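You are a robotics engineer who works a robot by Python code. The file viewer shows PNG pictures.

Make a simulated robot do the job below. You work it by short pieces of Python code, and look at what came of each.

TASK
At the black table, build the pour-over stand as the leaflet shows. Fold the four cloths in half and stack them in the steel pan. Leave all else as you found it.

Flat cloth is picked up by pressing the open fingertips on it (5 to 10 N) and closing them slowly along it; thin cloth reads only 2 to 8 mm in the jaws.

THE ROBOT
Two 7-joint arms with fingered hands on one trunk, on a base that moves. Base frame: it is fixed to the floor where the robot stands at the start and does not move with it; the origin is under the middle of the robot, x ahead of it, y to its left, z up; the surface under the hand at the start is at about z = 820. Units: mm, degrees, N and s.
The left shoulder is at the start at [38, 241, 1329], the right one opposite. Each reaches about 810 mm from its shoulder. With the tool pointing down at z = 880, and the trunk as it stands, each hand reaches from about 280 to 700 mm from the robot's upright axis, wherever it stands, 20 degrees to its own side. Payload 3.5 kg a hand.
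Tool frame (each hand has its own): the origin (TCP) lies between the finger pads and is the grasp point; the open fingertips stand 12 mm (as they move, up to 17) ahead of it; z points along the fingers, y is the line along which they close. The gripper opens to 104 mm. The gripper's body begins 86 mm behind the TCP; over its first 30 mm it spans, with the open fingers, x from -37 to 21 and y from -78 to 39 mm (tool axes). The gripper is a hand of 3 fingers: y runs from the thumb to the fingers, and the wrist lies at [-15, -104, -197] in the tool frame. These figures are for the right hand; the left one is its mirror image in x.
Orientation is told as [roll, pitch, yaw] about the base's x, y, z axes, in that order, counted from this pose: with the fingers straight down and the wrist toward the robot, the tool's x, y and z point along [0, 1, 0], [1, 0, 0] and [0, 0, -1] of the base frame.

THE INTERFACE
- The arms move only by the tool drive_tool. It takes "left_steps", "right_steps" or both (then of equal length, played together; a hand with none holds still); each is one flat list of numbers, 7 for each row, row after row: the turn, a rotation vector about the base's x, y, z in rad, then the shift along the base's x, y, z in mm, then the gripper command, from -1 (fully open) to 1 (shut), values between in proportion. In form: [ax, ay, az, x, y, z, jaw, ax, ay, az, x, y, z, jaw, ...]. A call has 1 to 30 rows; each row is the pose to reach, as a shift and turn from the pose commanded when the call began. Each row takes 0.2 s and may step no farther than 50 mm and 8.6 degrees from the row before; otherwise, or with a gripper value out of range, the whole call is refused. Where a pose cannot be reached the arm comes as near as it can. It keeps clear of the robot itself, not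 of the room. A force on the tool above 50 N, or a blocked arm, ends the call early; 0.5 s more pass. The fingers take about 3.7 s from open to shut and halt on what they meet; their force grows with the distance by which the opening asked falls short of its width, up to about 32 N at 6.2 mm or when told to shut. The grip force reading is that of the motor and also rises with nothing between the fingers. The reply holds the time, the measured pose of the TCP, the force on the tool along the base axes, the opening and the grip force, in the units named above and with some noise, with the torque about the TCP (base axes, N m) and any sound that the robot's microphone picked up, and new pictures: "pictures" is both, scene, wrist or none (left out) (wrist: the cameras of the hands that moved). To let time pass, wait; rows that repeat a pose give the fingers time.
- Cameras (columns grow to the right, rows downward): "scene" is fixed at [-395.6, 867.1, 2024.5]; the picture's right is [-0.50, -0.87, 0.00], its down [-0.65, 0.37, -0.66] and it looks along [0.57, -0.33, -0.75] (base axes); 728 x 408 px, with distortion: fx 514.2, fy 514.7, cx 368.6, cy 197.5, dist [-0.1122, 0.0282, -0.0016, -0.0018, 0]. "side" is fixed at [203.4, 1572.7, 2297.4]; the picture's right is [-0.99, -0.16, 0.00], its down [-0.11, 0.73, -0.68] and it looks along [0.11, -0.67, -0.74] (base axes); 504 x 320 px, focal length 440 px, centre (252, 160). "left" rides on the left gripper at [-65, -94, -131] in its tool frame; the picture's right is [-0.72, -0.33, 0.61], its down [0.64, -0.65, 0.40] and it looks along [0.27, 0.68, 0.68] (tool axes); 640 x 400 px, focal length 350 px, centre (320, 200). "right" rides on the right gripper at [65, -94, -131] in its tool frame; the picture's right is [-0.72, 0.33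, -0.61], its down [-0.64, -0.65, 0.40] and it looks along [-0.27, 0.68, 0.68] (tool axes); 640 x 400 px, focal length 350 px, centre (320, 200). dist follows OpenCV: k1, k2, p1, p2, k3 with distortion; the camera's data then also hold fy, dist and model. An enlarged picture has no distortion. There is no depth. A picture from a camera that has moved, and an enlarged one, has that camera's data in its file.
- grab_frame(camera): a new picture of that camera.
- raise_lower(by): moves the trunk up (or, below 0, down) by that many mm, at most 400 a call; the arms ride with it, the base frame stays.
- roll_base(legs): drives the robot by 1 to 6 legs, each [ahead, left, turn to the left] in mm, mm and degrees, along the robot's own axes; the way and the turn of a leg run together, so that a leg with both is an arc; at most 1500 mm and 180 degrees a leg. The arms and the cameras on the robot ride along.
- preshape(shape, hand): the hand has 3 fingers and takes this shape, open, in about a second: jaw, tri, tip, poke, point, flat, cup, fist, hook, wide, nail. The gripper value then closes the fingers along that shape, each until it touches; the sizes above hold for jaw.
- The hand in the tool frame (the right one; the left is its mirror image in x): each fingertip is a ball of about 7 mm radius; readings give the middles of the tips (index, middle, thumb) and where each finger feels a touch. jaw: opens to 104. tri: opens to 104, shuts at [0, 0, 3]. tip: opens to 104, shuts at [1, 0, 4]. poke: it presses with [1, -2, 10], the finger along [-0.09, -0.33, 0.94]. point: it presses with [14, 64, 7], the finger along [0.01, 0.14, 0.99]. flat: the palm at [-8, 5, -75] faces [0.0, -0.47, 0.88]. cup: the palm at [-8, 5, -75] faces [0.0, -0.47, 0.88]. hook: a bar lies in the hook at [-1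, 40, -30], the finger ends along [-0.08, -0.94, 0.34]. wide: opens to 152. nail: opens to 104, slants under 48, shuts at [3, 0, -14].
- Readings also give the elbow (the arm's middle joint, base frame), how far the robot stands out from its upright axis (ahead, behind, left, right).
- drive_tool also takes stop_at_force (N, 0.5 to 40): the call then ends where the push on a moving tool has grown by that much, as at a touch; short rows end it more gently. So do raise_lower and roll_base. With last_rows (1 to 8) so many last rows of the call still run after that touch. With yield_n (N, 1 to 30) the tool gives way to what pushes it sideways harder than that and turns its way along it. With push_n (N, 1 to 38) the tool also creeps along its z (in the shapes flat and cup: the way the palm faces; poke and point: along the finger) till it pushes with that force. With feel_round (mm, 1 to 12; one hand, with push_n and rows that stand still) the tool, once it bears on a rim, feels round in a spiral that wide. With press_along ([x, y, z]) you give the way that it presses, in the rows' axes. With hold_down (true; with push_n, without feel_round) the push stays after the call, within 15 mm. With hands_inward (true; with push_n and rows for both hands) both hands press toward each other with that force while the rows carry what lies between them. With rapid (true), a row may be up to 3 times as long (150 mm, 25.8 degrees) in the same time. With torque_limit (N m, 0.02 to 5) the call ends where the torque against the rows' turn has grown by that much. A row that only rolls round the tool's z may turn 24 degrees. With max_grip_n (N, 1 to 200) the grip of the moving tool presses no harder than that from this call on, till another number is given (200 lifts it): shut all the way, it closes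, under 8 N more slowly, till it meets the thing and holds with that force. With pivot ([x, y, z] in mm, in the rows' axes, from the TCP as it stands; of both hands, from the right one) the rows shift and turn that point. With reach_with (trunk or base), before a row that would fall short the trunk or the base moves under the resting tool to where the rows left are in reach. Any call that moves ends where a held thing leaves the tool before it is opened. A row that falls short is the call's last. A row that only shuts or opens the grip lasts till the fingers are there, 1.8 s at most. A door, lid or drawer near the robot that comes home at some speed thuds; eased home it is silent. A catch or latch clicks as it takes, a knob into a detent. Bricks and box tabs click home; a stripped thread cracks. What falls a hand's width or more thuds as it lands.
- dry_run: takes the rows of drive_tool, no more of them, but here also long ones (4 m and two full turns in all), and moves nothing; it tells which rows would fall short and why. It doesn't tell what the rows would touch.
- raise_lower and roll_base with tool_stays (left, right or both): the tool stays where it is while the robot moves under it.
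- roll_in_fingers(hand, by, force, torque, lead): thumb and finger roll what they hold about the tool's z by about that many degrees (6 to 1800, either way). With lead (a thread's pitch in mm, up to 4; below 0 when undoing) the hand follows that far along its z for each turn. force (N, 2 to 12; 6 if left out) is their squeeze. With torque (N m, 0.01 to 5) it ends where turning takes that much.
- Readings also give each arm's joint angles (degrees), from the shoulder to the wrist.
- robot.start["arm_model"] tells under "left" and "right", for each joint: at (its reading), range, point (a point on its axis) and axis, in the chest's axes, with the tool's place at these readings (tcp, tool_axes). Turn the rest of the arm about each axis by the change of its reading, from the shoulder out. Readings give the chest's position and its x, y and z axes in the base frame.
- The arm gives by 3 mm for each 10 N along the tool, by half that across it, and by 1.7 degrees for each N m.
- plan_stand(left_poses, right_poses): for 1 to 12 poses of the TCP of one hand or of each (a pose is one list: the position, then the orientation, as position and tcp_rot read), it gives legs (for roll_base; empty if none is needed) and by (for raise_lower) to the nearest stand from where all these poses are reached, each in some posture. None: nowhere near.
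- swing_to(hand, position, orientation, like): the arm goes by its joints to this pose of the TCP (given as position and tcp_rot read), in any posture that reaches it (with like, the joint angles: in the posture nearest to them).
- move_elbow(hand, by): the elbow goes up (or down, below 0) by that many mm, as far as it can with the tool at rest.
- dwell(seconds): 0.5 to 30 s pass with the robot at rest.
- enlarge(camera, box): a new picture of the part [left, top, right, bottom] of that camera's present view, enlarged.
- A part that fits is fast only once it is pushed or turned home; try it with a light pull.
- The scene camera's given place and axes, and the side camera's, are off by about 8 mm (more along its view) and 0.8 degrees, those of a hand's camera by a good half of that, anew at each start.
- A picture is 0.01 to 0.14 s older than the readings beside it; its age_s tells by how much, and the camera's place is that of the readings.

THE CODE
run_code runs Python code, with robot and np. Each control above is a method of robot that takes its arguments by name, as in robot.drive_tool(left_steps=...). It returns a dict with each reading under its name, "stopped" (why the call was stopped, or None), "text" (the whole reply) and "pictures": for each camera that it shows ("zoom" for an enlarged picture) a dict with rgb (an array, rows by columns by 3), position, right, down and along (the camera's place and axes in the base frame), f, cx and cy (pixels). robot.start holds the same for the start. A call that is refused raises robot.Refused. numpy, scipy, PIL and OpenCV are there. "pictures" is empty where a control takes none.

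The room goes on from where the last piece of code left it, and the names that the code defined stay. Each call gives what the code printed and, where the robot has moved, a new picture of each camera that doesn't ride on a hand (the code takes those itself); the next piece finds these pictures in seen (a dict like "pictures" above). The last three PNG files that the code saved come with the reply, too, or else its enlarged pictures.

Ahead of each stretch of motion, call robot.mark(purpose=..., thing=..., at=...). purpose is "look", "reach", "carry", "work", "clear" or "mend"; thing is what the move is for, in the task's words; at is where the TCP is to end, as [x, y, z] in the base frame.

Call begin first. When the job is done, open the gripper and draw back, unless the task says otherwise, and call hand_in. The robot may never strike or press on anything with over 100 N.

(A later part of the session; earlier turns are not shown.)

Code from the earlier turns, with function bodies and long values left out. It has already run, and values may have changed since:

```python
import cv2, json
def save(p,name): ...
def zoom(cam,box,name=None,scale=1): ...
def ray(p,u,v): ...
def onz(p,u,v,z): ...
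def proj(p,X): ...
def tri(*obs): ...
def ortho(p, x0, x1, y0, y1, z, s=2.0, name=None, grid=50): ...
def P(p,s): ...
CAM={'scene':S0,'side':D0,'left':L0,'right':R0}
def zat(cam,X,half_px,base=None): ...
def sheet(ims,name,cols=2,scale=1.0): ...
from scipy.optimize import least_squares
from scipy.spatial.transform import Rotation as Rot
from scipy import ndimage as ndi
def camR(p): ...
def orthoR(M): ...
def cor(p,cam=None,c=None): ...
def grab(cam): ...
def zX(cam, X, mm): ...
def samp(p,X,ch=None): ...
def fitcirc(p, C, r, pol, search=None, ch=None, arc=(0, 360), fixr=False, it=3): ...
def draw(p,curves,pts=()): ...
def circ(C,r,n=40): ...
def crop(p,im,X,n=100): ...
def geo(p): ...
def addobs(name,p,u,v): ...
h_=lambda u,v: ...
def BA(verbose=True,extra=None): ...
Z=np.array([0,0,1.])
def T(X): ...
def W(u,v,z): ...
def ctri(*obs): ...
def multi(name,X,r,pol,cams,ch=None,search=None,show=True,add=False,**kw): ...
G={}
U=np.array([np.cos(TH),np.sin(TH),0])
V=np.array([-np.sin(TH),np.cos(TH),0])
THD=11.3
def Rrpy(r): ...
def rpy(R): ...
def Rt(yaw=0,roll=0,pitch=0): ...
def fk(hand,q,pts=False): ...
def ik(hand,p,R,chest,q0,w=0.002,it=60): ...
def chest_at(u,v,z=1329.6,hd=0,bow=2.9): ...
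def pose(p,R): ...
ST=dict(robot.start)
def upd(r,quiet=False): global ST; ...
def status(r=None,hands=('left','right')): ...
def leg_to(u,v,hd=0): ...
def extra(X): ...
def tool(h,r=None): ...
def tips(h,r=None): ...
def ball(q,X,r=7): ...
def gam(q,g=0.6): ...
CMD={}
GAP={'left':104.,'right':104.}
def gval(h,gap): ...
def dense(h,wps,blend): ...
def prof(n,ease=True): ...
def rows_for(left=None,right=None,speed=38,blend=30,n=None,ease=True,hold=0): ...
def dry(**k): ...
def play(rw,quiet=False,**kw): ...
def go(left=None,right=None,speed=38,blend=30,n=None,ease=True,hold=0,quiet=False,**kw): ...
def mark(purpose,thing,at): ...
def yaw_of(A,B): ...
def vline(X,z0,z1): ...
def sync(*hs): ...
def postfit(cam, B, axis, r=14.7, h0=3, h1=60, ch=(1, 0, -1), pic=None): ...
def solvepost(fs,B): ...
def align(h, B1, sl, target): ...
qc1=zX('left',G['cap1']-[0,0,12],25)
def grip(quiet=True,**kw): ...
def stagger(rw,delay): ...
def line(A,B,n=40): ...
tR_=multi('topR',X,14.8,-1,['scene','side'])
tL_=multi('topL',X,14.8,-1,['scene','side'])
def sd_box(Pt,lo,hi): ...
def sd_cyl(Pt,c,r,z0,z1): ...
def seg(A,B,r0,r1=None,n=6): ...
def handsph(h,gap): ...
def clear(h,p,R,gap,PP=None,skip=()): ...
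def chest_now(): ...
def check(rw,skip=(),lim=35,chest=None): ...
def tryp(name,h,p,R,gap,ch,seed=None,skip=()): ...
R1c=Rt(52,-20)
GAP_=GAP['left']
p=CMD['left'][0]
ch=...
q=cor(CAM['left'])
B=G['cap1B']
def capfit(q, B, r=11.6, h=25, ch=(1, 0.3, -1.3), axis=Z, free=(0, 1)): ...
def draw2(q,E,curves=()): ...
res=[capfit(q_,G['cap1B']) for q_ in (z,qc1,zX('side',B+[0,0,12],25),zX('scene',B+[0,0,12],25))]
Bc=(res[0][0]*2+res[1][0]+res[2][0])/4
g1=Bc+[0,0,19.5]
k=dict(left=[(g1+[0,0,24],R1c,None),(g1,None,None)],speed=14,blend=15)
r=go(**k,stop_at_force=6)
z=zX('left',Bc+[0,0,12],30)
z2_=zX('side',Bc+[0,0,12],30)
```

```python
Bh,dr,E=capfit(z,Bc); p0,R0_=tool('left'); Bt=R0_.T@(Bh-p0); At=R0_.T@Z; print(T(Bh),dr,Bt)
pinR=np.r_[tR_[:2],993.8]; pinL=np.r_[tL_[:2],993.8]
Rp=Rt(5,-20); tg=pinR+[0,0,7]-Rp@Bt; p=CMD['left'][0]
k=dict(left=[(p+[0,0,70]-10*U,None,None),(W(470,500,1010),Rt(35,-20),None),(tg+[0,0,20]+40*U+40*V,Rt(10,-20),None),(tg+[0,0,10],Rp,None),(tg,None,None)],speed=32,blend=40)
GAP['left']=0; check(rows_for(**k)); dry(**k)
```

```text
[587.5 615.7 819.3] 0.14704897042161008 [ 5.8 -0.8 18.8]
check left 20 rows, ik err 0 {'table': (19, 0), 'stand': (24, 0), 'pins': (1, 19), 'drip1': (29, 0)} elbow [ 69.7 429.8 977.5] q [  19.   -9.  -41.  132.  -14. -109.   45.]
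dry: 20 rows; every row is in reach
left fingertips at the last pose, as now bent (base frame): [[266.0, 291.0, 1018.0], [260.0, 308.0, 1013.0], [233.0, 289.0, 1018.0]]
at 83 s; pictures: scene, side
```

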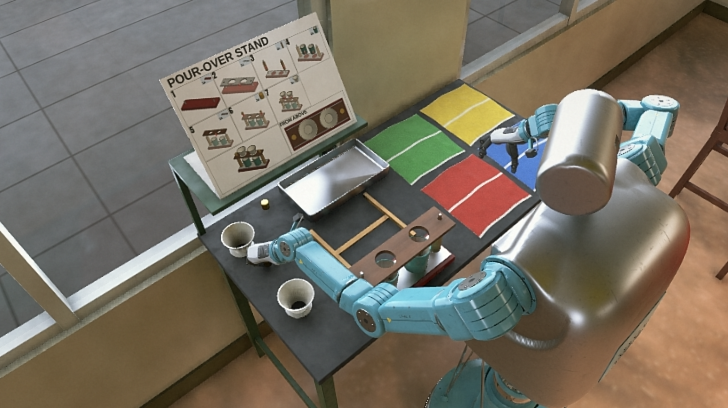

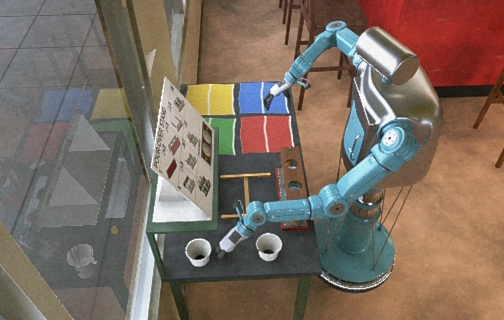

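```python
mark('carry','first brass cap',tg-[0,0,25])
r=go(**k); grab('left'); grab('right'); print(ST['left_fingertips'])
p1,R1_=tool('left'); B=p1+R1_@Bt; print('pred',T(B),'pin',T(pinR))
qs=[zX(c_,B,30) for c_ in ['left','side','scene','right']]
outs=[]
for q_ in qs:
    try:
        Bh,dr,E=capfit(q_,B); print(q_['cam'],T(Bh),round(dr,2),len(E)); outs.append(draw2(q_,E,[circ(B,11.6),circ(pinR,3)]))
    except Exception as ex: print(q_['cam'],ex); outs.append(gam(q_))
sheet(outs,'a.png')
```

```text
t=87.2 stopped: None base [-125.5, 239.6, 11.1] chest [-91.2, 244.4, 1259.8]
  left T [ 301.9  240.7 1020.4] rpy [-20.2  -0.4   4.9] F [1.2 1.5 0.2] gap 13.0 gf 11.7 elb [ 181.7  541.9 1038. ] q [  45.   13.  -61.  133.   13. -109.   84.]
  ! left_touch: [[-4.3, 12.0, 2.9], [8.6, 8.8, 4.0], [0.2, -10.7, 2.7]] | left joints allow a turn about the tool's z of: [270.0, -10.0]
[[-5.9, 14.5, 4.1], [11.1, 13.8, 2.9], [-0.9, -16.5, 3.1]]
pred [ 301.4  239.6 1000.8] pin [301.8 239.1 993.8]
left [ 301.   239.5 1000.8] 0.2 66
side [ 302.7  240.6 1000.8] 0.49 61
scene [ 299.7  241.8 1000.8] -1.28 45
right [ 301.3  239.1 1000.8] -1.24 100
at 87 s; pictures: scene, side, a.png
```

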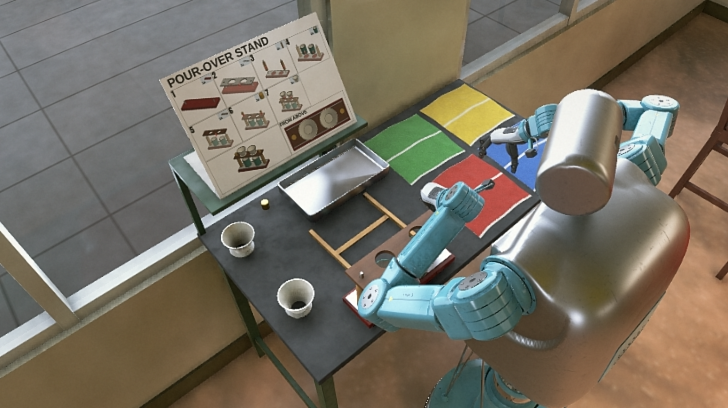

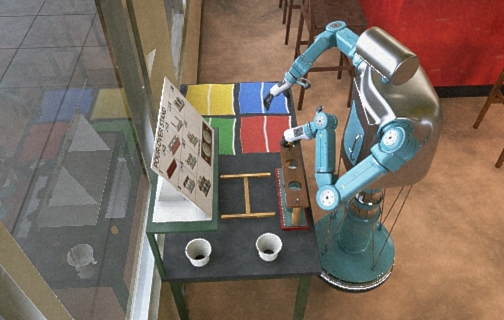

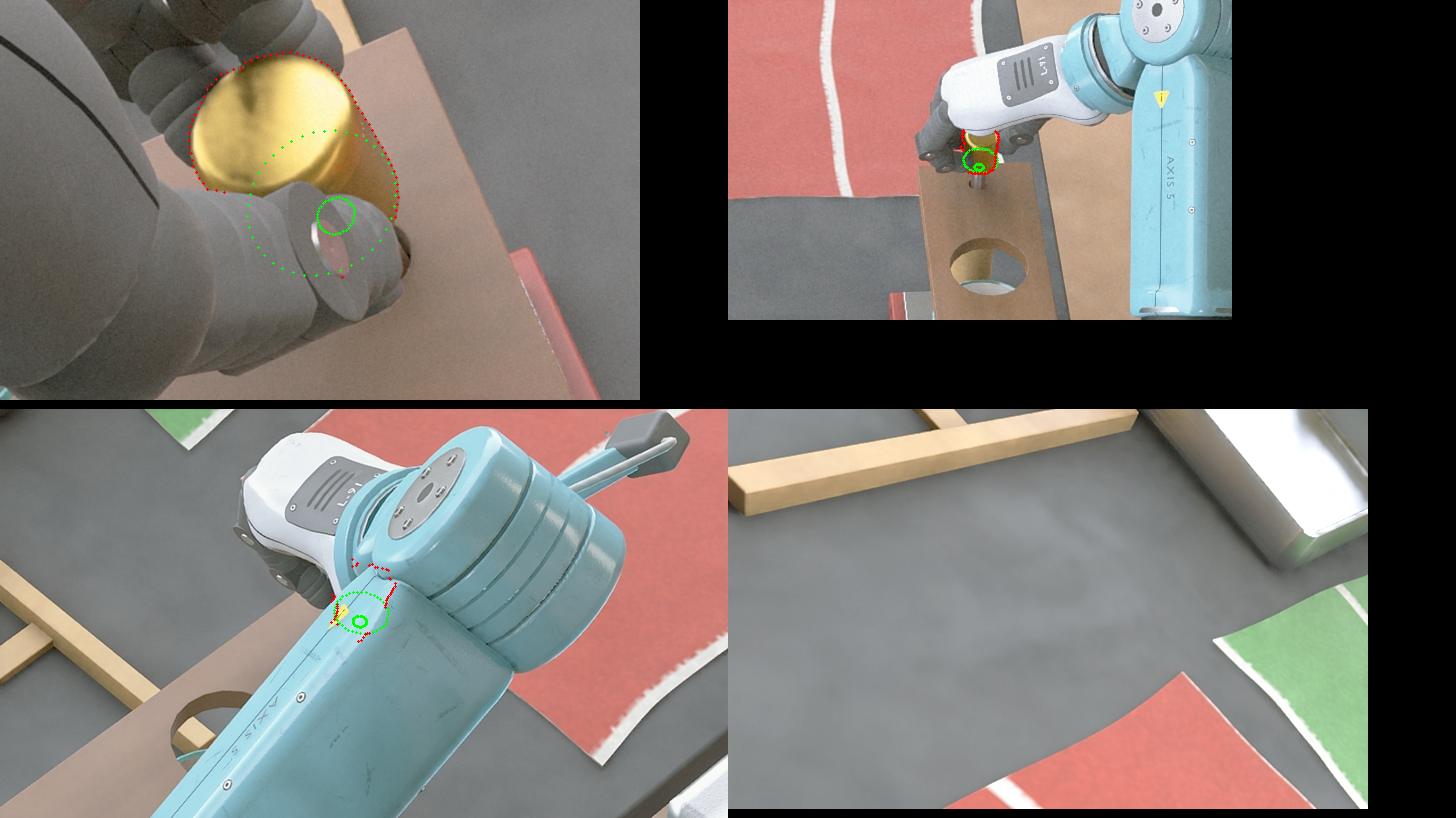

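```python
p=CMD['left'][0]-0.6*V
r=go(left=[(p-[0,0,4],None,None),(p-[0,0,27.5],None,None)],speed=5,blend=1,stop_at_force=7)
grab('left'); p1,R1_=tool('left'); B=p1+R1_@Bt; print('pred',T(B))
qs=[zX(c_,B,30) for c_ in ['left','side']]; outs=[]
for q_ in qs:
    Bh,dr,E=capfit(q_,B); print(q_['cam'],T(Bh),round(dr,2),len(E)); outs.append(draw2(q_,E,[circ(np.r_[pinR[:2],976],11.6)]))
sheet(outs,'a.png')
```

```text
lag left [-0.2 -0.1  3.4]
t=89.0 stopped: None base [-125.5, 239.5, 11.1] chest [-91.7, 244.2, 1259.9]
  left T [302.3 239.5 996.3] rpy [-20.3  -0.6   4.9] F [0.5 1.5 6.1] gap 13.3 gf 11.8 elb [ 169.2  550.5 1029. ] q [  42.   15.  -63.  131.   10. -104.   84.]
  ! left_touch: [[-5.1, 10.8, 3.5], [7.5, 10.0, 5.5], [0.2, -11.5, 3.3]] | left joints allow a turn about the tool's z of: [270.0, -10.0]
pred [301.8 238.4 976.7]
left [302.3 238.3 976.7] 0.34 66
side [303.1 239.1 976.7] 0.19 57
at 89 s; pictures: scene, side, a.png
```

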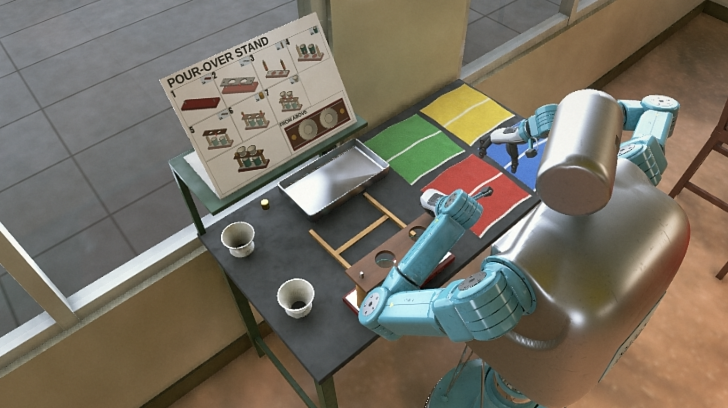

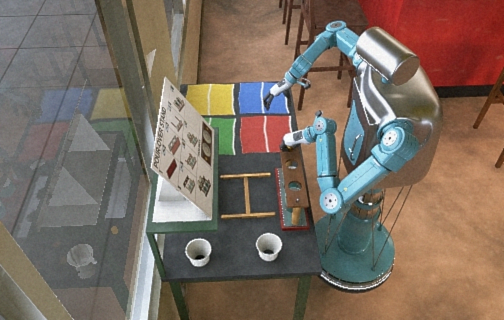

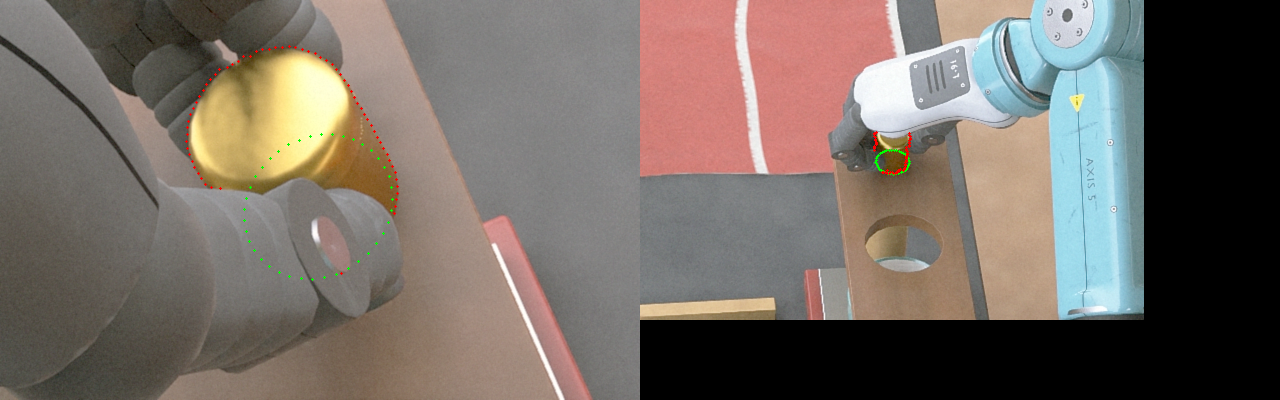

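```python
def base_T():
    x,y,h=ST['robot x, y, heading']; t=T([x,y,0]); return t[0],t[1],h-THD
def moved(u,v,hd,frac=1.0):
    # rigid transform (R,t) of the robot from where it stands to (u,v,hd)
    u0,v0,h0=base_T(); Rz=Rot.from_euler('z',(hd-h0)*frac,degrees=True).as_matrix(); a0=W(u0,v0,0); a1=a0+(W(u,v,0)-a0)*frac
    return Rz,a1-Rz@a0
def chest_after(u,v,hd,frac=1.0):
    Rz,t=moved(u,v,hd,frac); c,R=chest_now(); return Rz@c+t,Rz@R
BB=(-30,395,-26)
R2c=Rt(38,-34); g2=G['cap2B']+[0,0,21]
pre=W(610,530,935); Rz,t=moved(*BB); pre0=Rz.T@(pre-t); Rpre0=Rz.T@R2c; print(T(pre0),rpy(Rpre0)-[0,0,THD])
GAP['left']=44; p=CMD['left'][0]
k=dict(left=[(p+[0,0,50],None,44),(W(390,430,1060),Rt(30,-27),44),(pre0+[0,0,50],Rpre0,44),(pre0,Rpre0,44)],speed=40,blend=45)
rw=rows_for(**k); check(rw); GAP['left']=0
q=np.array(ST['left_joint angles'])
for row in rw['left']: q=ik('left',CMD['left'][0]+row[3:6],Rot.from_rotvec(row[:3]).as_matrix()@CMD['left'][1],chest_now(),q)[0]
for fr in (0.25,0.5,0.75,1):
    Rz,t=moved(*BB,fr); tryp('roll %.2f'%fr,'left',Rz@pre0+t,Rz@Rpre0,44,chest_after(*BB,fr),seed=q)
ch=chest_after(*BB)
for X in [W(680,520,890),g2+[0,0,25]-15*U,g2]: q=tryp('cap2','left',X,R2c,44,ch,seed=q)
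print('chest corner',T(ch[0]+ch[1]@[150,150,-330]),T(ch[0]+ch[1]@[150,150,0]))
```

```text
[441.3 659.5 935. ] [-34.   -0.   63.8]
check left 16 rows, ik err 0 {'stand': (19, 0), 'pins': (8, 0), 'drip2': (31, 15)} elbow [  27.2  726.3 1065.2] q [ 11.  51. -15. 112.  11. -71. 106.]
roll 0.25 err 0/0.0 q [ 11.  51. -15. 112.  11. -71. 106.] elb [  91.  746. 1065.] wr [ 335.  611. 1090.] {'drip2': 40}
roll 0.50 err 0/0.0 q [ 11.  51. -15. 112.  11. -71. 106.] elb [ 152.  759. 1065.] wr [ 379.  598. 1090.] {}
roll 0.75 err 0/0.0 q [ 11.  51. -15. 112.  11. -71. 106.] elb [ 211.  767. 1065.] wr [ 419.  582. 1090.] {}
roll 1.00 err 0/0.0 q [ 11.  51. -15. 112.  11. -71. 106.] elb [ 266.  770. 1065.] wr [ 452.  562. 1090.] {}
cap2 err 0/0.0 q [ 24.  43. -22.  89.  10. -59. 100.] elb [ 298.  720. 1051.] wr [ 522.  552. 1045.] {'shelf': 32, 'drip1': 33}
cap2 err 0/0.0 q [ 39.  34. -27.  62.  10. -47.  93.] elb [ 340.  657. 1060.] wr [ 590.  538. 1020.] {'shelf': 22, 'wall': 38, 'table': 28, 'pan': 40}
cap2 err 0/0.0 q [ 43.  30. -28.  49.   9. -39.  91.] elb [ 351.  632. 1065.] wr [605. 538. 995.] {'wall': 23, 'table': 3, 'pan': 40, 'drip1': 37}
chest corner [173.5 461.  918. ] [ 199.6  448.3 1246.7]
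at 89 s; pictures: none, as the robot has not moved
```

```python
R2c=Rt(38,-37); Rz,t=moved(*BB); Rpre0=Rz.T@R2c
k=dict(left=[(p+[0,0,50],None,44),(W(390,430,1060),Rt(30,-27),44),(pre0+[0,0,50],Rpre0,44),(pre0,Rpre0,44)],speed=40,blend=45)
mark('clear','first brass cap',p+[0,0,50])
grip(left=44)
mark('reach','second brass cap',g2)
rr=dry(**k)
if 'every row' in rr['text']:
    r=go(**k)
    lg=leg_to(*BB); print(lg)
```

```text
grip {'left': (43.6, 0.1, None)} t 91.5
dry: 16 rows; every row is in reach
left fingertips at the last pose, as now bent (base frame): [[318.0, 760.0, 936.0], [305.0, 763.0, 925.0], [297.0, 704.0, 933.0]]
t=95.1 stopped: None base [-125.5, 239.5, 11.1] chest [-91.4, 244.3, 1259.9]
  left T [440.9 659.9 935. ] rpy [-36.9  -0.1  63.5] F [ 0.5 -0.4  2.8] gap 43.6 gf 0.1 elb [  13.   708.2 1043. ] q [  7.  45.  -8. 113.   9. -68. 102.]
  ! left joints allow a turn about the tool's z of: [350.0, -110.0]
[14.33521001404182, 143.6921157288069, -25.799999999999997]
at 95 s; pictures: scene, side
```

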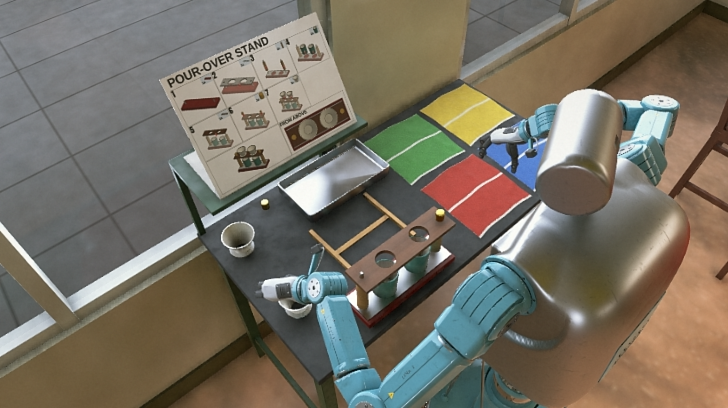

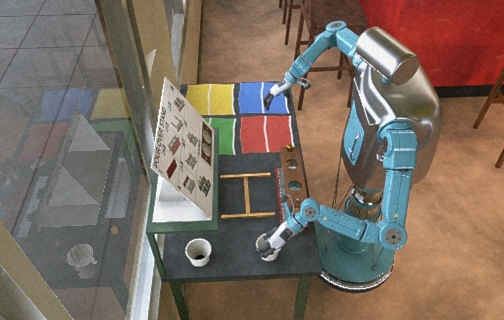

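```python
for c_ in ['side','scene']:
    q_=zX(c_,pinR,30); x=capfit(q_,np.r_[pinR[:2],976]); print(c_,T(x[0]),x[1])
r=upd(robot.roll_base(legs=[lg])); print(base_T())
sync(); grab('left'); z=zX('left',G['cap2B']+[0,0,12],30); x=capfit(z,G['cap2B']); print(T(x[0]),x[1],T(G['cap2B']))
sheet([CAM['left'],draw2(z,x[2])],'a.png')
k=dict(left=[(W(690,518,885),R2c,None),(g2+[0,0,22]-12*U,R2c,None)],speed=28,blend=40); check(rows_for(**k)); dry(left=k['left']+[(g2,None,None)])
```

```text
side [302.5 238.6 976. ] -0.18954021785459504
scene [302.7 238.7 976. ] 0.3291204746721447
t=97.1 stopped: None base [-102.8, 377.7, -14.5] chest [-72.9, 372.7, 1259.8]
  left T [611.  533.1 934.8] rpy [-37.   -0.1  37.8] F [ 0.2 -0.2  1.9] gap 43.6 gf 0.0 elb [ 246.   761.6 1043. ] q [  7.  45.  -8. 113.   9. -68. 102.]
  right T [212.  -40.5 989.9] rpy [  0.1   0.3 -15.5] F [-0.2  0.1 -0.1] gap 87.5 gf 0.1 elb [-148.8 -137.5 1205. ] q [ 46.  78. -54. 135.  47. -63.  52.]
(np.float64(-26.798328218192868), np.float64(390.52142016118654), -25.8)
[766.5 504.1 819.3] 0.2970315299780468 [763.4 505.9 819.3]
check left 8 rows, ik err 0 {'shelf': (27, 5), 'table': (25, 7), 'drip1': (33, 3)} elbow [ 332.7  651.9 1048. ] q [ 37.  31. -20.  61.   8. -43.  90.]
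dry: 7 rows; every row is in reach
left fingertips at the last pose, as now bent (base frame): [[674.0, 663.0, 841.0], [664.0, 672.0, 831.0], [631.0, 622.0, 838.0]]
at 97 s; pictures: scene, side, a.png
```

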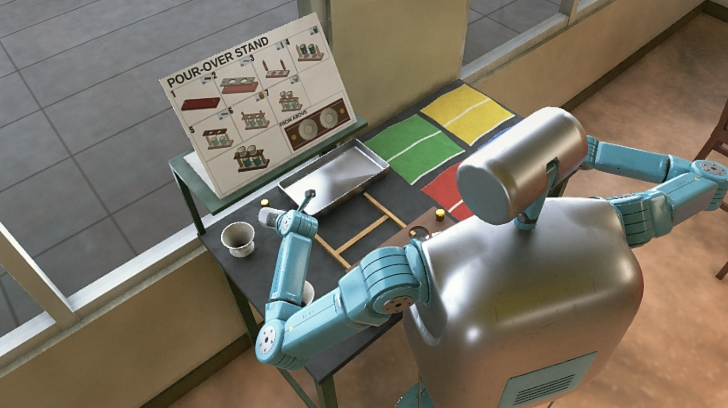

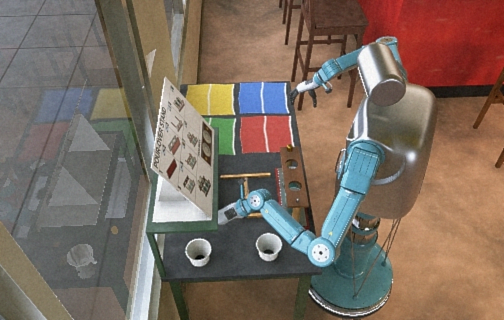

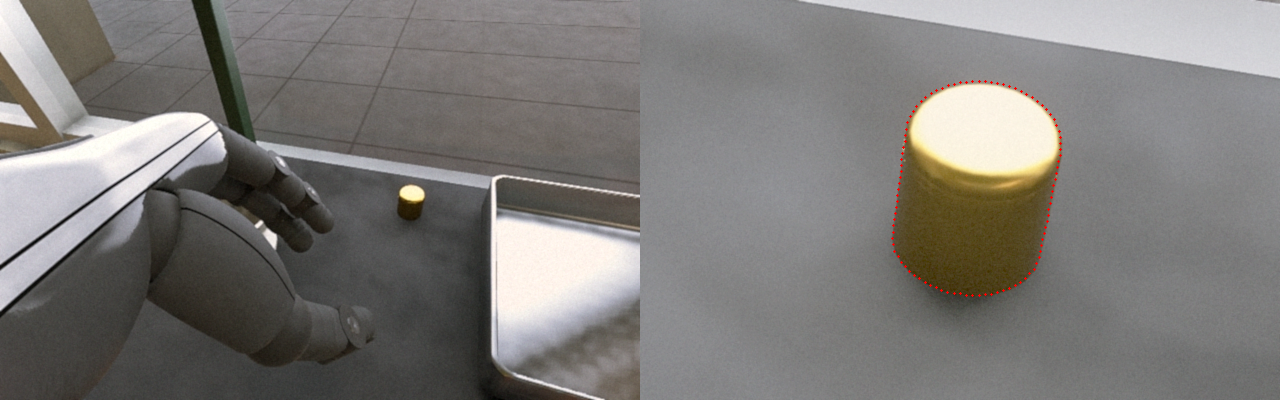

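```python
g2=(x[0]+G['cap2B'])/2+[0,0,21.5]
mark('reach','second brass cap',g2)
r=go(left=[(W(690,518,885),R2c,None),(g2+[0,0,22]-12*U,R2c,None)],speed=28,blend=40)
grab('left'); z=zX('left',G['cap2B']+[0,0,12],30); x=capfit(z,G['cap2B']); print(T(x[0]),x[1],T(G['cap2B']))
tp=tips('left'); q=zX('left',tp[:2].mean(0),22); q2=zX('left',tp[2],20)
sheet([CAM['left'],draw2(z,x[2]),draw(dict(q,rgb=gam(q)),[ball(q,t) for t in tp]),draw(dict(q2,rgb=gam(q2)),[ball(q2,t) for t in tp])],'a.png')
q=zX('side',W(600,560,1050),120); sheet([q],'b.png',cols=1,scale=1.5)
```

```text
t=99.1 stopped: None base [-102.7, 378.0, -14.5] chest [-73.0, 372.6, 1259.8]
  left T [753.5 505.1 862.9] rpy [-36.9   0.   37.8] F [-0.7 -0.1  2.6] gap 43.6 gf 0.0 elb [ 333.3  647.2 1047. ] q [ 37.  30. -18.  60.   8. -43.  88.]
  ! left joints allow a turn about the tool's z of: [70.0, -60.0]
[766.5 504.2 819.3] 0.20560670478045093 [763.4 505.9 819.3]
at 99 s; pictures: scene, side, a.png, b.png
```

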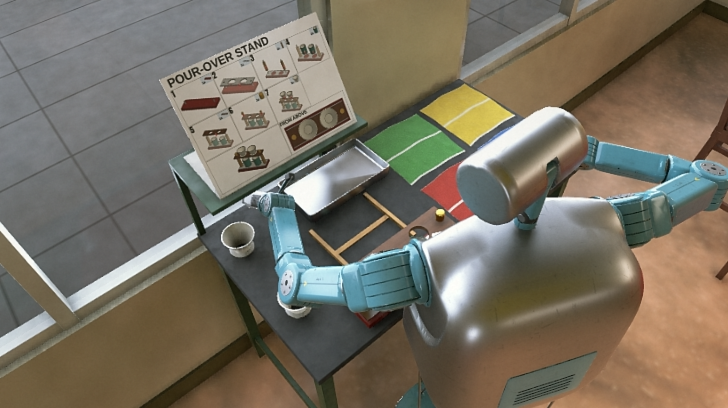

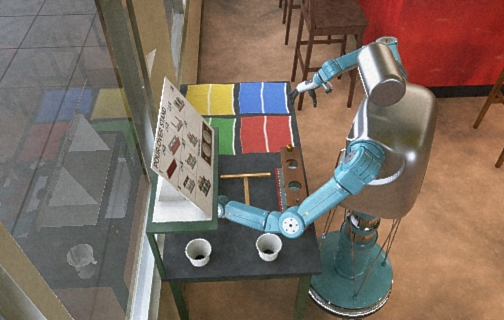

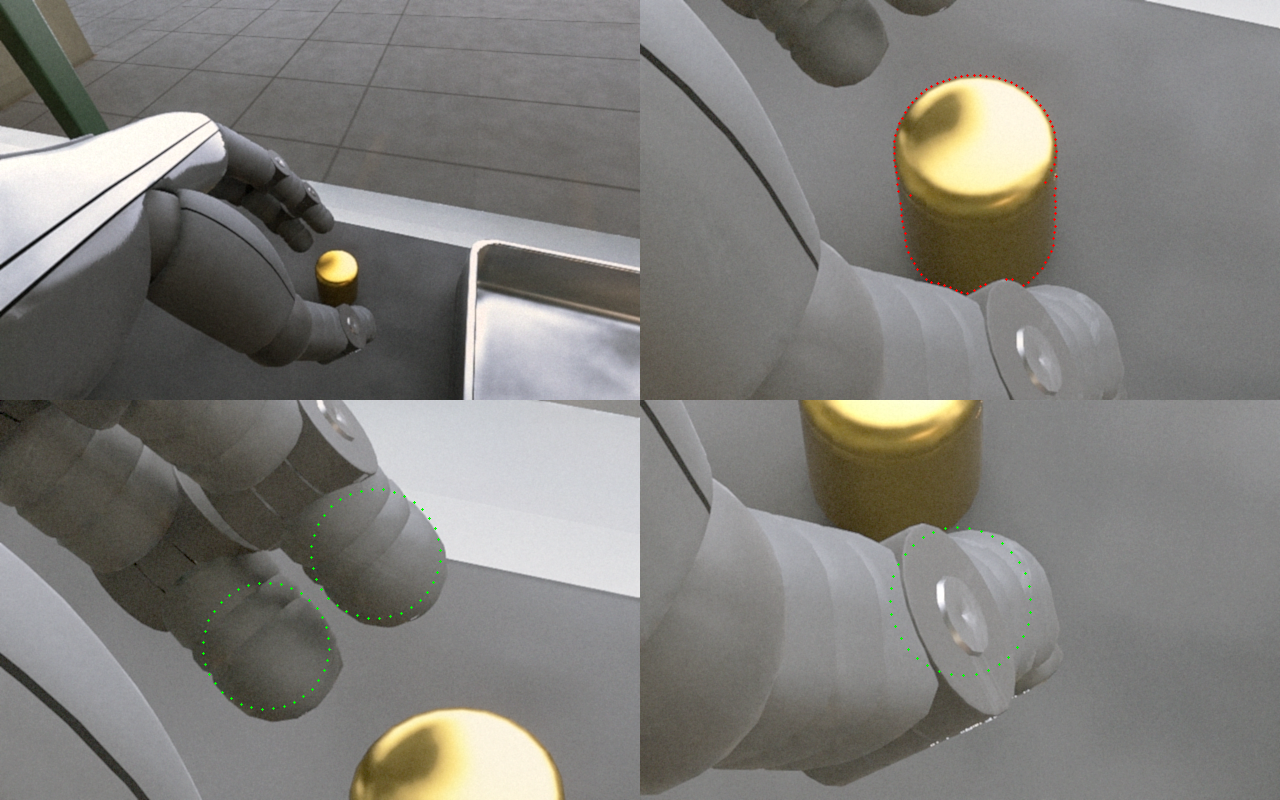

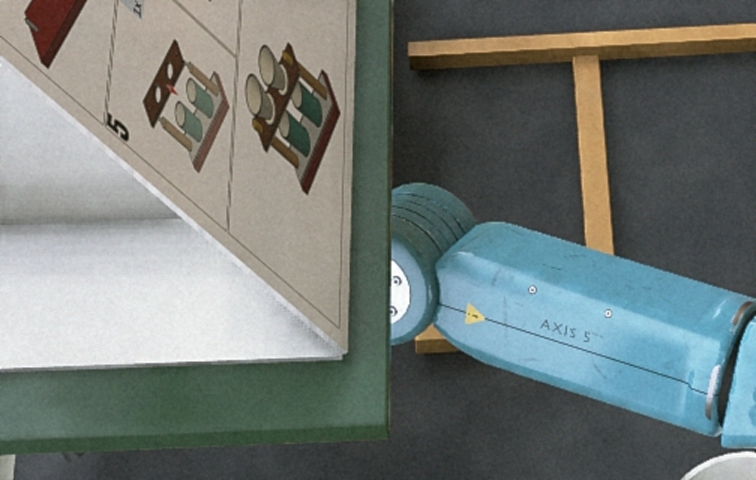

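```python
Bc=W(766,504.8,819.3); g2=Bc+[0,0,21.3]
r=go(left=[(g2+[0,0,10],R2c,None),(g2,None,None)],speed=12,blend=8,stop_at_force=6)
if not r['stopped']:
    grip(left=0,max_grip_n=12)
    if ST['left_finger_force']<9: grip(left=0)
grab('left'); z=zX('left',Bc+[0,0,12],30); Bh,dr,E=capfit(z,Bc); p0,R0_=tool('left'); Bt=R0_.T@(Bh-p0); print(T(Bh),dr,Bt)
sheet([draw2(z,E,[circ(Bh,11.6),circ(Bh+[0,0,24],11.6)])],'a.png')
# candidates for the next stand
for A2 in [(-70,290,-8),(-75,270,-6),(-80,300,-12)]:
    ch=chest_after(*A2); print(A2,T(ch[0]+ch[1]@[20,240.5,0]))
    s0=[7,45,-8,113,9,-68,102]
    for y in (-25,-10): q=tryp('pinL %d'%y,'left',W(300,509,1022),Rt(y,-37),23,ch,seed=[10,67,-5,130,70,-60,40])
    tryp('drip1','left',G['drip1']-[0,0,15],Rt(58,-40),104,ch,seed=s0)
    tryp('holeL','left',W(301,432,1045),Rt(-20,-40),85,ch,seed=q)
    tryp('holeR','left',W(301,316,1045),Rt(-10,0),85,ch,seed=[26,28,-50,134,6,-104,57])
    tryp('holeR','left',W(301,316,1045),Rt(-10,-25),85,ch,seed=[26,28,-50,134,6,-104,57])
```

```text
t=100.6 stopped: None base [-102.7, 378.0, -14.5] chest [-73.0, 372.6, 1259.8]
  left T [766.2 505.5 840.7] rpy [-36.9   0.   37.8] F [ 0.2 -0.2  2.7] gap 43.6 gf 0.0 elb [ 343.5  626.8 1054. ] q [ 41.  28. -19.  49.   7. -36.  87.]
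  ! left joints allow a turn about the tool's z of: [50.0, -40.0]
grip {'left': (16.9, 8.7, [[-4.6, 11.0, 1.6], [9.6, 10.4, 3.6], [-0.2, -10.2, 0.6]])} t 102.6
grip {'left': (17.6, 8.6, [[-4.4, 11.2, 2.6], [10.1, 9.9, 4.4], [-0.1, -10.8, 1.1]])} t 102.9
[766.  504.9 819.3] 0.3103300681553697 [12.9 -0.3 17.4]
(-70, 290, -8) [  13.   523.4 1258. ]
pinL -25 err 0/0.0 q [-27.  67.  26. 129.  97. -53.  14.] elb [  17.  808. 1153.] wr [ 261.  672. 1170.] {'stand': 28, 'pins': 3}
pinL -10 err 0/0.0 q [-33.  59.  31. 138.  78. -52.  35.] elb [ -19.  796. 1129.] wr [ 220.  656. 1170.] {'stand': 28, 'pins': 3}
drip1 err 0/0.0 q [ 46.  28. -22.  46.   7. -36.  90.] elb [ 228.  626. 1071.] wr [ 502.  631. 1015.] {'table': 36, 'drip1': 3}
holeL err 0/0.0 q [ -5.  77.  -2. 139.  79. -40.  47.] elb [  70.  812. 1184.] wr [ 250.  598. 1186.] {}
holeR err 0/0.0 q [  76.   28.  -76.  139.   43. -112.   93.] elb [ 292.  604. 1172.] wr [ 201.  349. 1242.] {}
holeR err 10/2.6 q [ 37.  30. -38. 142.  35. -99.  71.] elb [ 192.  635. 1041.] wr [ 233.  425. 1220.] {}
(-75, 270, -6) [  -0.2  506.2 1258. ]
pinL -25 err 0/0.0 q [-22.  69.  21. 125. 102. -53.   9.] elb [   8.  793. 1159.] wr [ 261.  672. 1170.] {'stand': 28, 'pins': 3}
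pinL -10 err 0/0.0 q [-30.  62.  30. 134.  83. -51.  31.] elb [ -28.  783. 1137.] wr [ 220.  656. 1170.] {'stand': 28, 'pins': 3}
drip1 err 0/0.0 q [ 53.  25. -24.  34.  11. -30.  84.] elb [ 235.  600. 1091.] wr [ 502.  631. 1015.] {'table': 36, 'drip1': 3}
holeL err 0/0.0 q [  1.  78.  -7. 135.  86. -39.  39.] elb [  54.  797. 1193.] wr [ 250.  598. 1186.] {}
holeR err 0/0.0 q [  73.   31.  -74.  140.   42. -110.   88.] elb [ 269.  609. 1165.] wr [ 201.  349. 1242.] {}
holeR err 7/1.8 q [ 34.  30. -33. 142.  37. -98.  65.] elb [ 164.  627. 1034.] wr [ 228.  428. 1219.] {}
(-80, 300, -12) [  19.1  527.1 1258. ]
pinL -25 err 0/0.0 q [-31.  61.  32. 131.  95. -56.  15.] elb [  16.  804. 1135.] wr [ 261.  672. 1170.] {'stand': 28, 'pins': 3}
pinL -10 err 0/0.0 q [-36.  53.  36. 140.  77. -55.  35.] elb [ -19.  793. 1117.] wr [ 220.  656. 1170.] {'stand': 28, 'pins': 3}
drip1 err 0/0.0 q [ 43.  31. -19.  50.   7. -38.  92.] elb [ 227.  635. 1066.] wr [ 502.  631. 1015.] {'table': 36, 'drip1': 3}
holeL err 0/0.0 q [-17.  70.  13. 140.  77. -46.  47.] elb [  68.  809. 1157.] wr [ 250.  598. 1186.] {}
holeR err 0/0.0 q [  77.   31.  -77.  140.   44. -111.   96.] elb [ 302.  603. 1180.] wr [ 201.  349. 1242.] {}
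holeR err 13/3.1 q [ 38.  34. -37. 142.  36. -99.  74.] elb [ 207.  643. 1051.] wr [ 237.  423. 1221.] {}
at 103 s; pictures: scene, side, a.png
```

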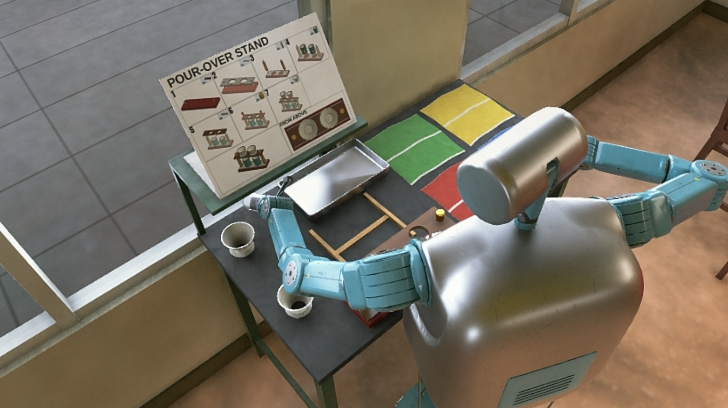

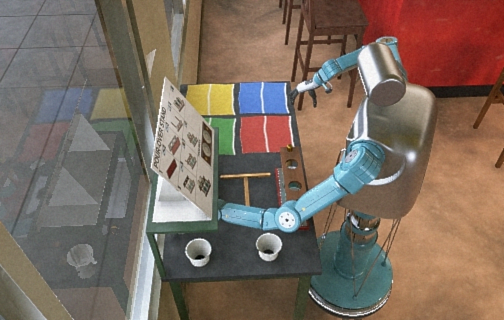

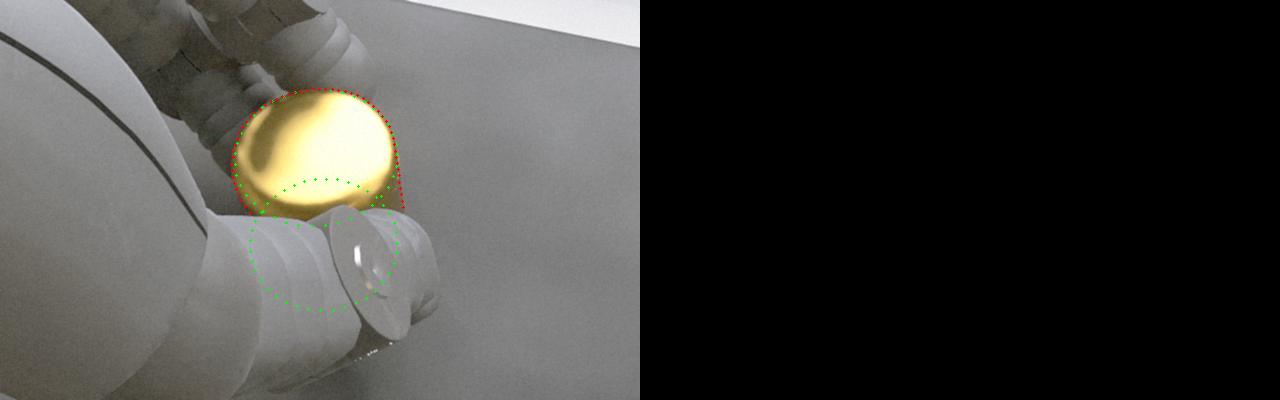

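```python
A2=(-78,268,-6)
Rp=Rt(-20,-37); tg=pinL+[0,0,7]-Rp@Bt
mark('carry','second brass cap',tg-[0,0,25])
p=CMD['left'][0]
k=dict(left=[(p+[0,0,24]-5*U,None,None),(W(690,518,885),None,None),(W(600,535,945),None,None)],speed=32,blend=25); check(rows_for(**k))
r=go(**k)
r=upd(robot.roll_base(legs=[leg_to(*A2)])); sync(); print(base_T())
k=dict(left=[(W(400,570,1020),Rt(25,-37),None),(tg+[0,0,14]+15*U,Rt(-14,-37),None),(tg+[0,0,8],Rp,None),(tg,None,None)],speed=34,blend=30)
check(rows_for(**k)); rr=dry(**k)
```

```text
check left 9 rows, ik err 0 {'shelf': (25, 2), 'table': (17, 0)} elbow [ 238.6  763.5 1039.6] q [  5.  44.  -5. 117.   9. -70. 100.]
t=105.1 stopped: None base [-102.7, 378.0, -14.5] chest [-73.0, 372.7, 1259.9]
  left T [599.9 535.2 945.3] rpy [-36.9  -0.1  37.9] F [ 0.2 -0.   1.5] gap 17.3 gf 12.0 elb [ 241.3  768.6 1045. ] q [  5.  46.  -6. 117.   9. -70. 102.]
  ! left_touch: [[-4.6, 11.0, 2.6], [9.8, 10.7, 3.9], [0.5, -11.6, 1.3]] | left joints allow a turn about the tool's z of: [350.0, -100.0]
t=106.9 stopped: None base [-129.8, 252.7, 5.3] chest [-98.2, 253.2, 1259.9]
  left T [463.9 617.1 945.1] rpy [-36.9  -0.1  57.7] F [-0.2 -0.3  1.9] gap 17.3 gf 12.2 elb [  47.9  714.5 1045. ] q [  5.  46.  -6. 116.   9. -70. 102.]
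  right T [293.9 -56.3 989.8] rpy [0.2 0.3 4.3] F [-0.9  0.3  0.1] gap 87.5 gf 0.1 elb [ -12.9 -268.7 1205. ] q [ 46.  78. -54. 135.  47. -63.  52.]
  ! left_touch: [[-3.6, 11.0, 1.1], [9.7, 9.2, 4.1], [-0.7, -10.4, 1.4]]
(np.float64(-77.76819202926616), np.float64(273.2351337374079), -6.000000000000001)
check left 15 rows, ik err 0 {'stand': (28, 14), 'pins': (1, 14)} elbow [  -0.5  798.2 1182.7] q [-34.  73.  29. 127. 100. -45.  15.]
dry: 15 rows; every row is in reach
left fingertips at the last pose, as now bent (base frame): [[209.0, 549.0, 1023.0], [211.0, 562.0, 1013.0], [179.0, 558.0, 1021.0]]
at 107 s; pictures: scene, side
```

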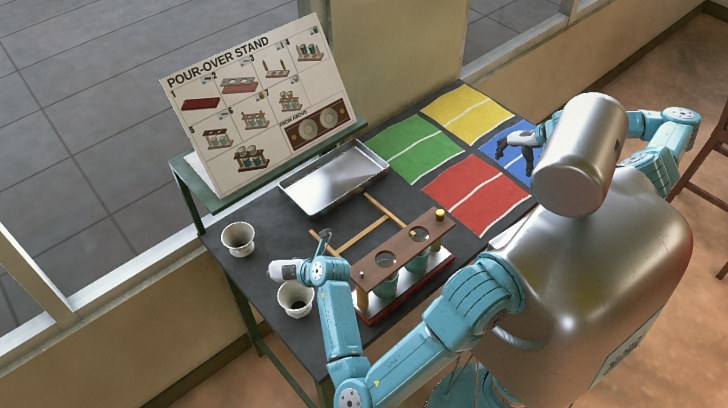

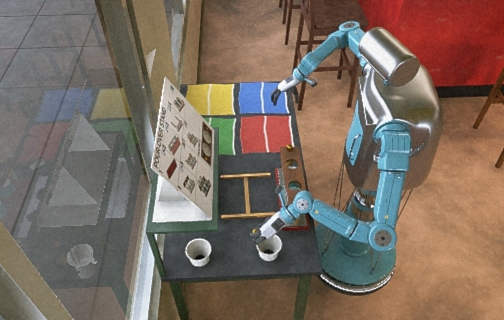

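```python
r=go(**k); grab('left'); print(ST['left_fingertips'])
p1,R1_=tool('left'); B=p1+R1_@Bt; print('pred',T(B),'pin',T(pinL))
qs=[zX(c_,B+[0,0,5],28) for c_ in ['left','side','scene']]
outs=[]
for q_ in qs:
    Bh,dr,E=capfit(q_,B); print(q_['cam'],T(Bh),round(dr,2),len(E))
    d=(B-q_['position'])@q_['along']; n_=int(30*q_['f']/d)
    im=cv2.resize(crop(q_,gam(q_),B+[0,0,5],n_),(480,480),interpolation=cv2.INTER_CUBIC); c0=np.floor(proj(q_,B+[0,0,5]))-n_
    for cv_ in [circ(B,11.6),circ(B+[0,0,24],11.6),circ(pinL,3,12)]:
        for uv in (proj(q_,cv_)-c0+0.5)*480/(2*n_)-0.5: cv2.circle(im,(int(uv[0]),int(uv[1])),1,(0,255,0),-1)
    outs.append(im)
sheet(outs,'a.png',cols=3)
```

```text
t=110.3 stopped: None base [-129.9, 252.3, 5.3] chest [-98.2, 253.2, 1259.6]
  left T [ 300.7  508.6 1022.7] rpy [-37.1   0.  -20.1] F [ 1.3  2.7 -0.3] gap 17.6 gf 12.0 elb [  -0.9  796.6 1176. ] q [-31.  72.  27. 127. 100. -47.  15.]
  ! left_touch: [[-4.3, 10.9, 1.7], [9.3, 9.9, 4.1], [-1.5, -10.9, 1.1]] | left joints allow a turn about the tool's z of: [190.0, -190.0]
[[-6.0, 14.0, 4.6], [11.4, 13.7, 2.7], [-1.4, -16.0, 2.9]]
pred [ 300.3  508.6 1001. ] pin [300.1 509.  993.8]
left [ 300.1  508.3 1001. ] 0.46 54
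side [ 299.7  512.8 1001. ] -0.27 87
scene [ 301.1  508.7 1001. ] 0.03 49
at 110 s; pictures: scene, side, a.png
```

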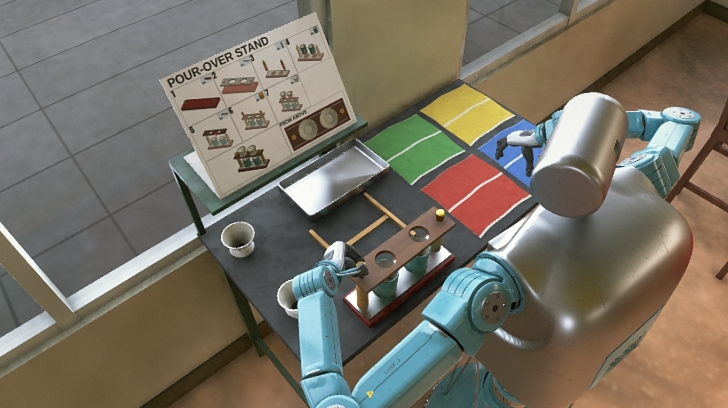

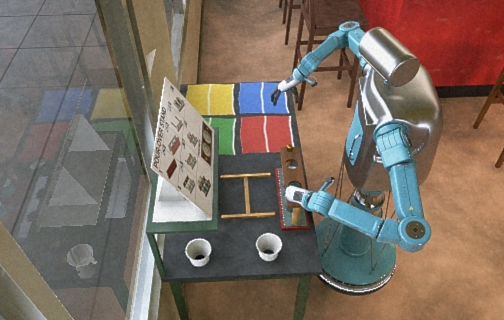

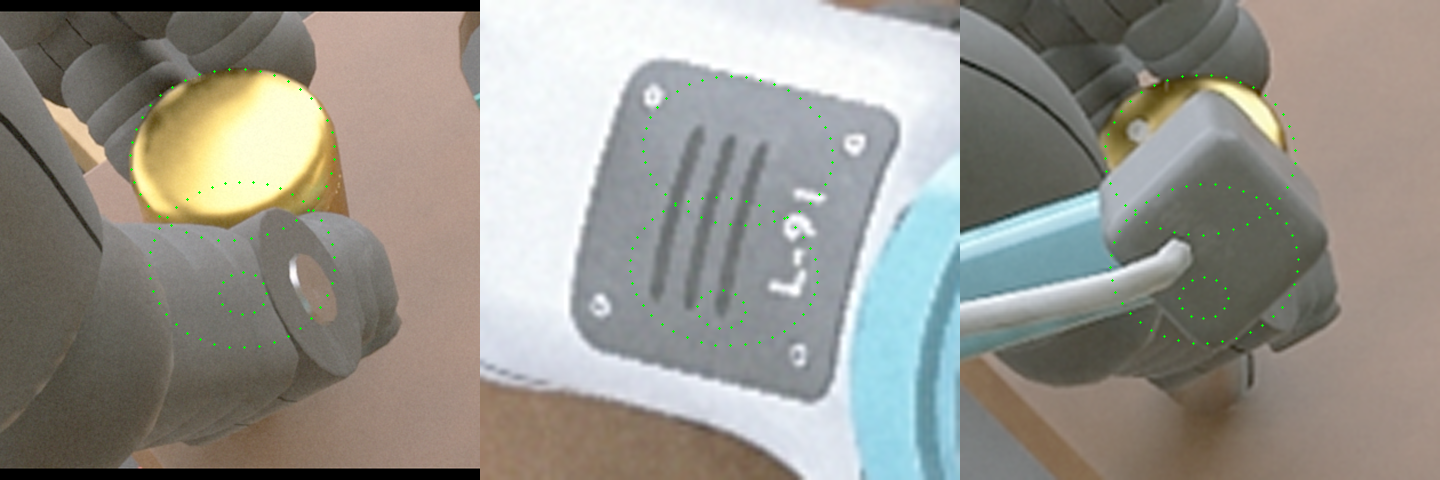

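```python
q_=qs[0]
def hull_of(q,Tp,ax,r=11.75,h=24):
    a_=np.cross(ax,[1,0,0]); a_/=np.linalg.norm(a_); b_=np.cross(ax,a_); t=np.linspace(0,2*np.pi,120,endpoint=False); ring=np.cos(t)[:,None]*a_+np.sin(t)[:,None]*b_
    return cv2.convexHull(proj(q,np.vstack([Tp-ax*h+r*ring,Tp-ax*0.5+r*ring,Tp+ax*1.6+(r-1.5)*ring])).astype(np.float32))
im=(np.asarray(q_['rgb'])/255.)**0.6; sat=ndi.gaussian_filter((im[...,0]+0.3*im[...,1]-1.3*im[...,2])/(im.mean(2)+0.08),1.2)
Bh,dr,E=capfit(q_,B); sc=q_['f']/((B-q_['position'])@q_['along'])
def f4(x):
    ax=np.r_[x[2:4],1]; ax/=np.linalg.norm(ax); H=hull_of(q_,B+[x[0],x[1],24],ax)
    return np.r_[[cv2.pointPolygonTest(H,(float(u),float(v)),True)/sc/0.15 for u,v in E],x[2:4]/0.08]
x=least_squares(f4,[0,0,0.01,0.01],loss='cauchy',diff_step=None,x_scale=[1,1,.05,.05],jac=lambda x:np.stack([(f4(x+d)-f4(x-d))/(2*np.abs(d).sum()) for d in np.diag([.1,.1,.01,.01])],1)).x
ax=np.r_[x[2:4],1]; ax/=np.linalg.norm(ax); Tp=B+[x[0],x[1],24]; Bb=Tp-24*ax
print('top',T(Tp),'bottom',T(Bb),'lean',np.degrees(T(ax))[:2],'right dir',T(q_['right']))
o=draw2(q_,E); cv2.polylines(o,[hull_of(q_,Tp,ax).astype(np.int32)],True,(0,255,0),1)
sheet([o,(np.clip(sat*255,0,255)[...,None]*np.ones(3))],'a.png',scale=1.2)
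```

```text
top [ 300.9  508.4 1025. ] bottom [ 299.5  506.2 1001.1] lean [3.3 5.4] right dir [-0.6 -0.8 -0.1]
at 110 s; pictures: a.png
```

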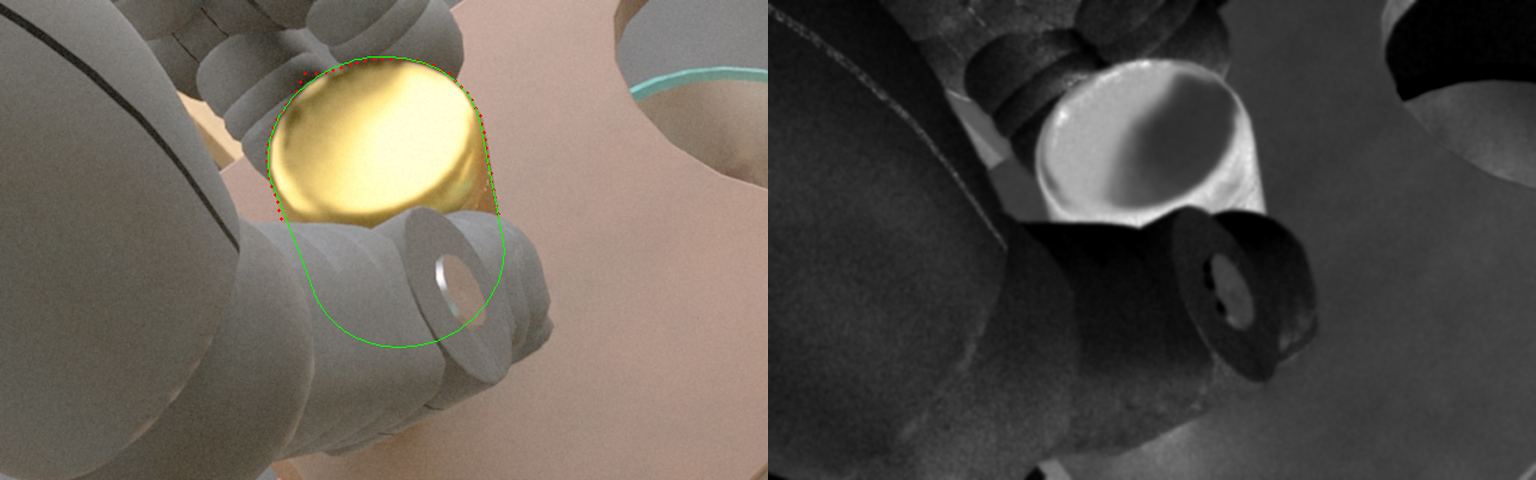

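```python
sl=np.radians(2.2)*U[:2]+np.radians(4.8)*V[:2]; Bb=W(300.4,506.9,1001)
p1,R1_=tool('left'); Bt=R1_.T@(Bb-p1)
pn,Rn=align('left',Bb,sl,pinL+[0,0,4])
r=go(left=[(pn,Rn,None),(pn-[0,0,24.5],None,None)],speed=7,blend=1,stop_at_force=7)
grab('left'); p1,R1_=tool('left'); B=p1+R1_@Bt; print('pred',T(B))
B0=np.r_[pinL[:2],976]; qs=[zX(c_,B0+[0,0,10],30) for c_ in ['left','scene']]
sheet([draw(dict(q_,rgb=gam(q_)),[circ(B0,11.6),circ(B0+[0,0,24],11.6)]) for q_ in qs],'a.png')
```

```text
t=112.8 stopped: None base [-129.9, 252.2, 5.3] chest [-98.5, 252.9, 1259.7]
  left T [299.8 508.  997.3] rpy [-32.   -0.4 -20.1] F [1.2 2.4 4.4] gap 16.6 gf 12.0 elb [   2.4  798.  1180. ] q [-32.  73.  23. 129.  90. -43.  18.]
  ! left_touch: [[-4.3, 9.4, 1.9], [10.0, 10.0, 3.6], [-0.2, -10.9, 1.4]] | left joints allow a turn about the tool's z of: [190.0, -190.0]
pred [300.3 508.  975.5]
at 113 s; pictures: scene, side, a.png
```

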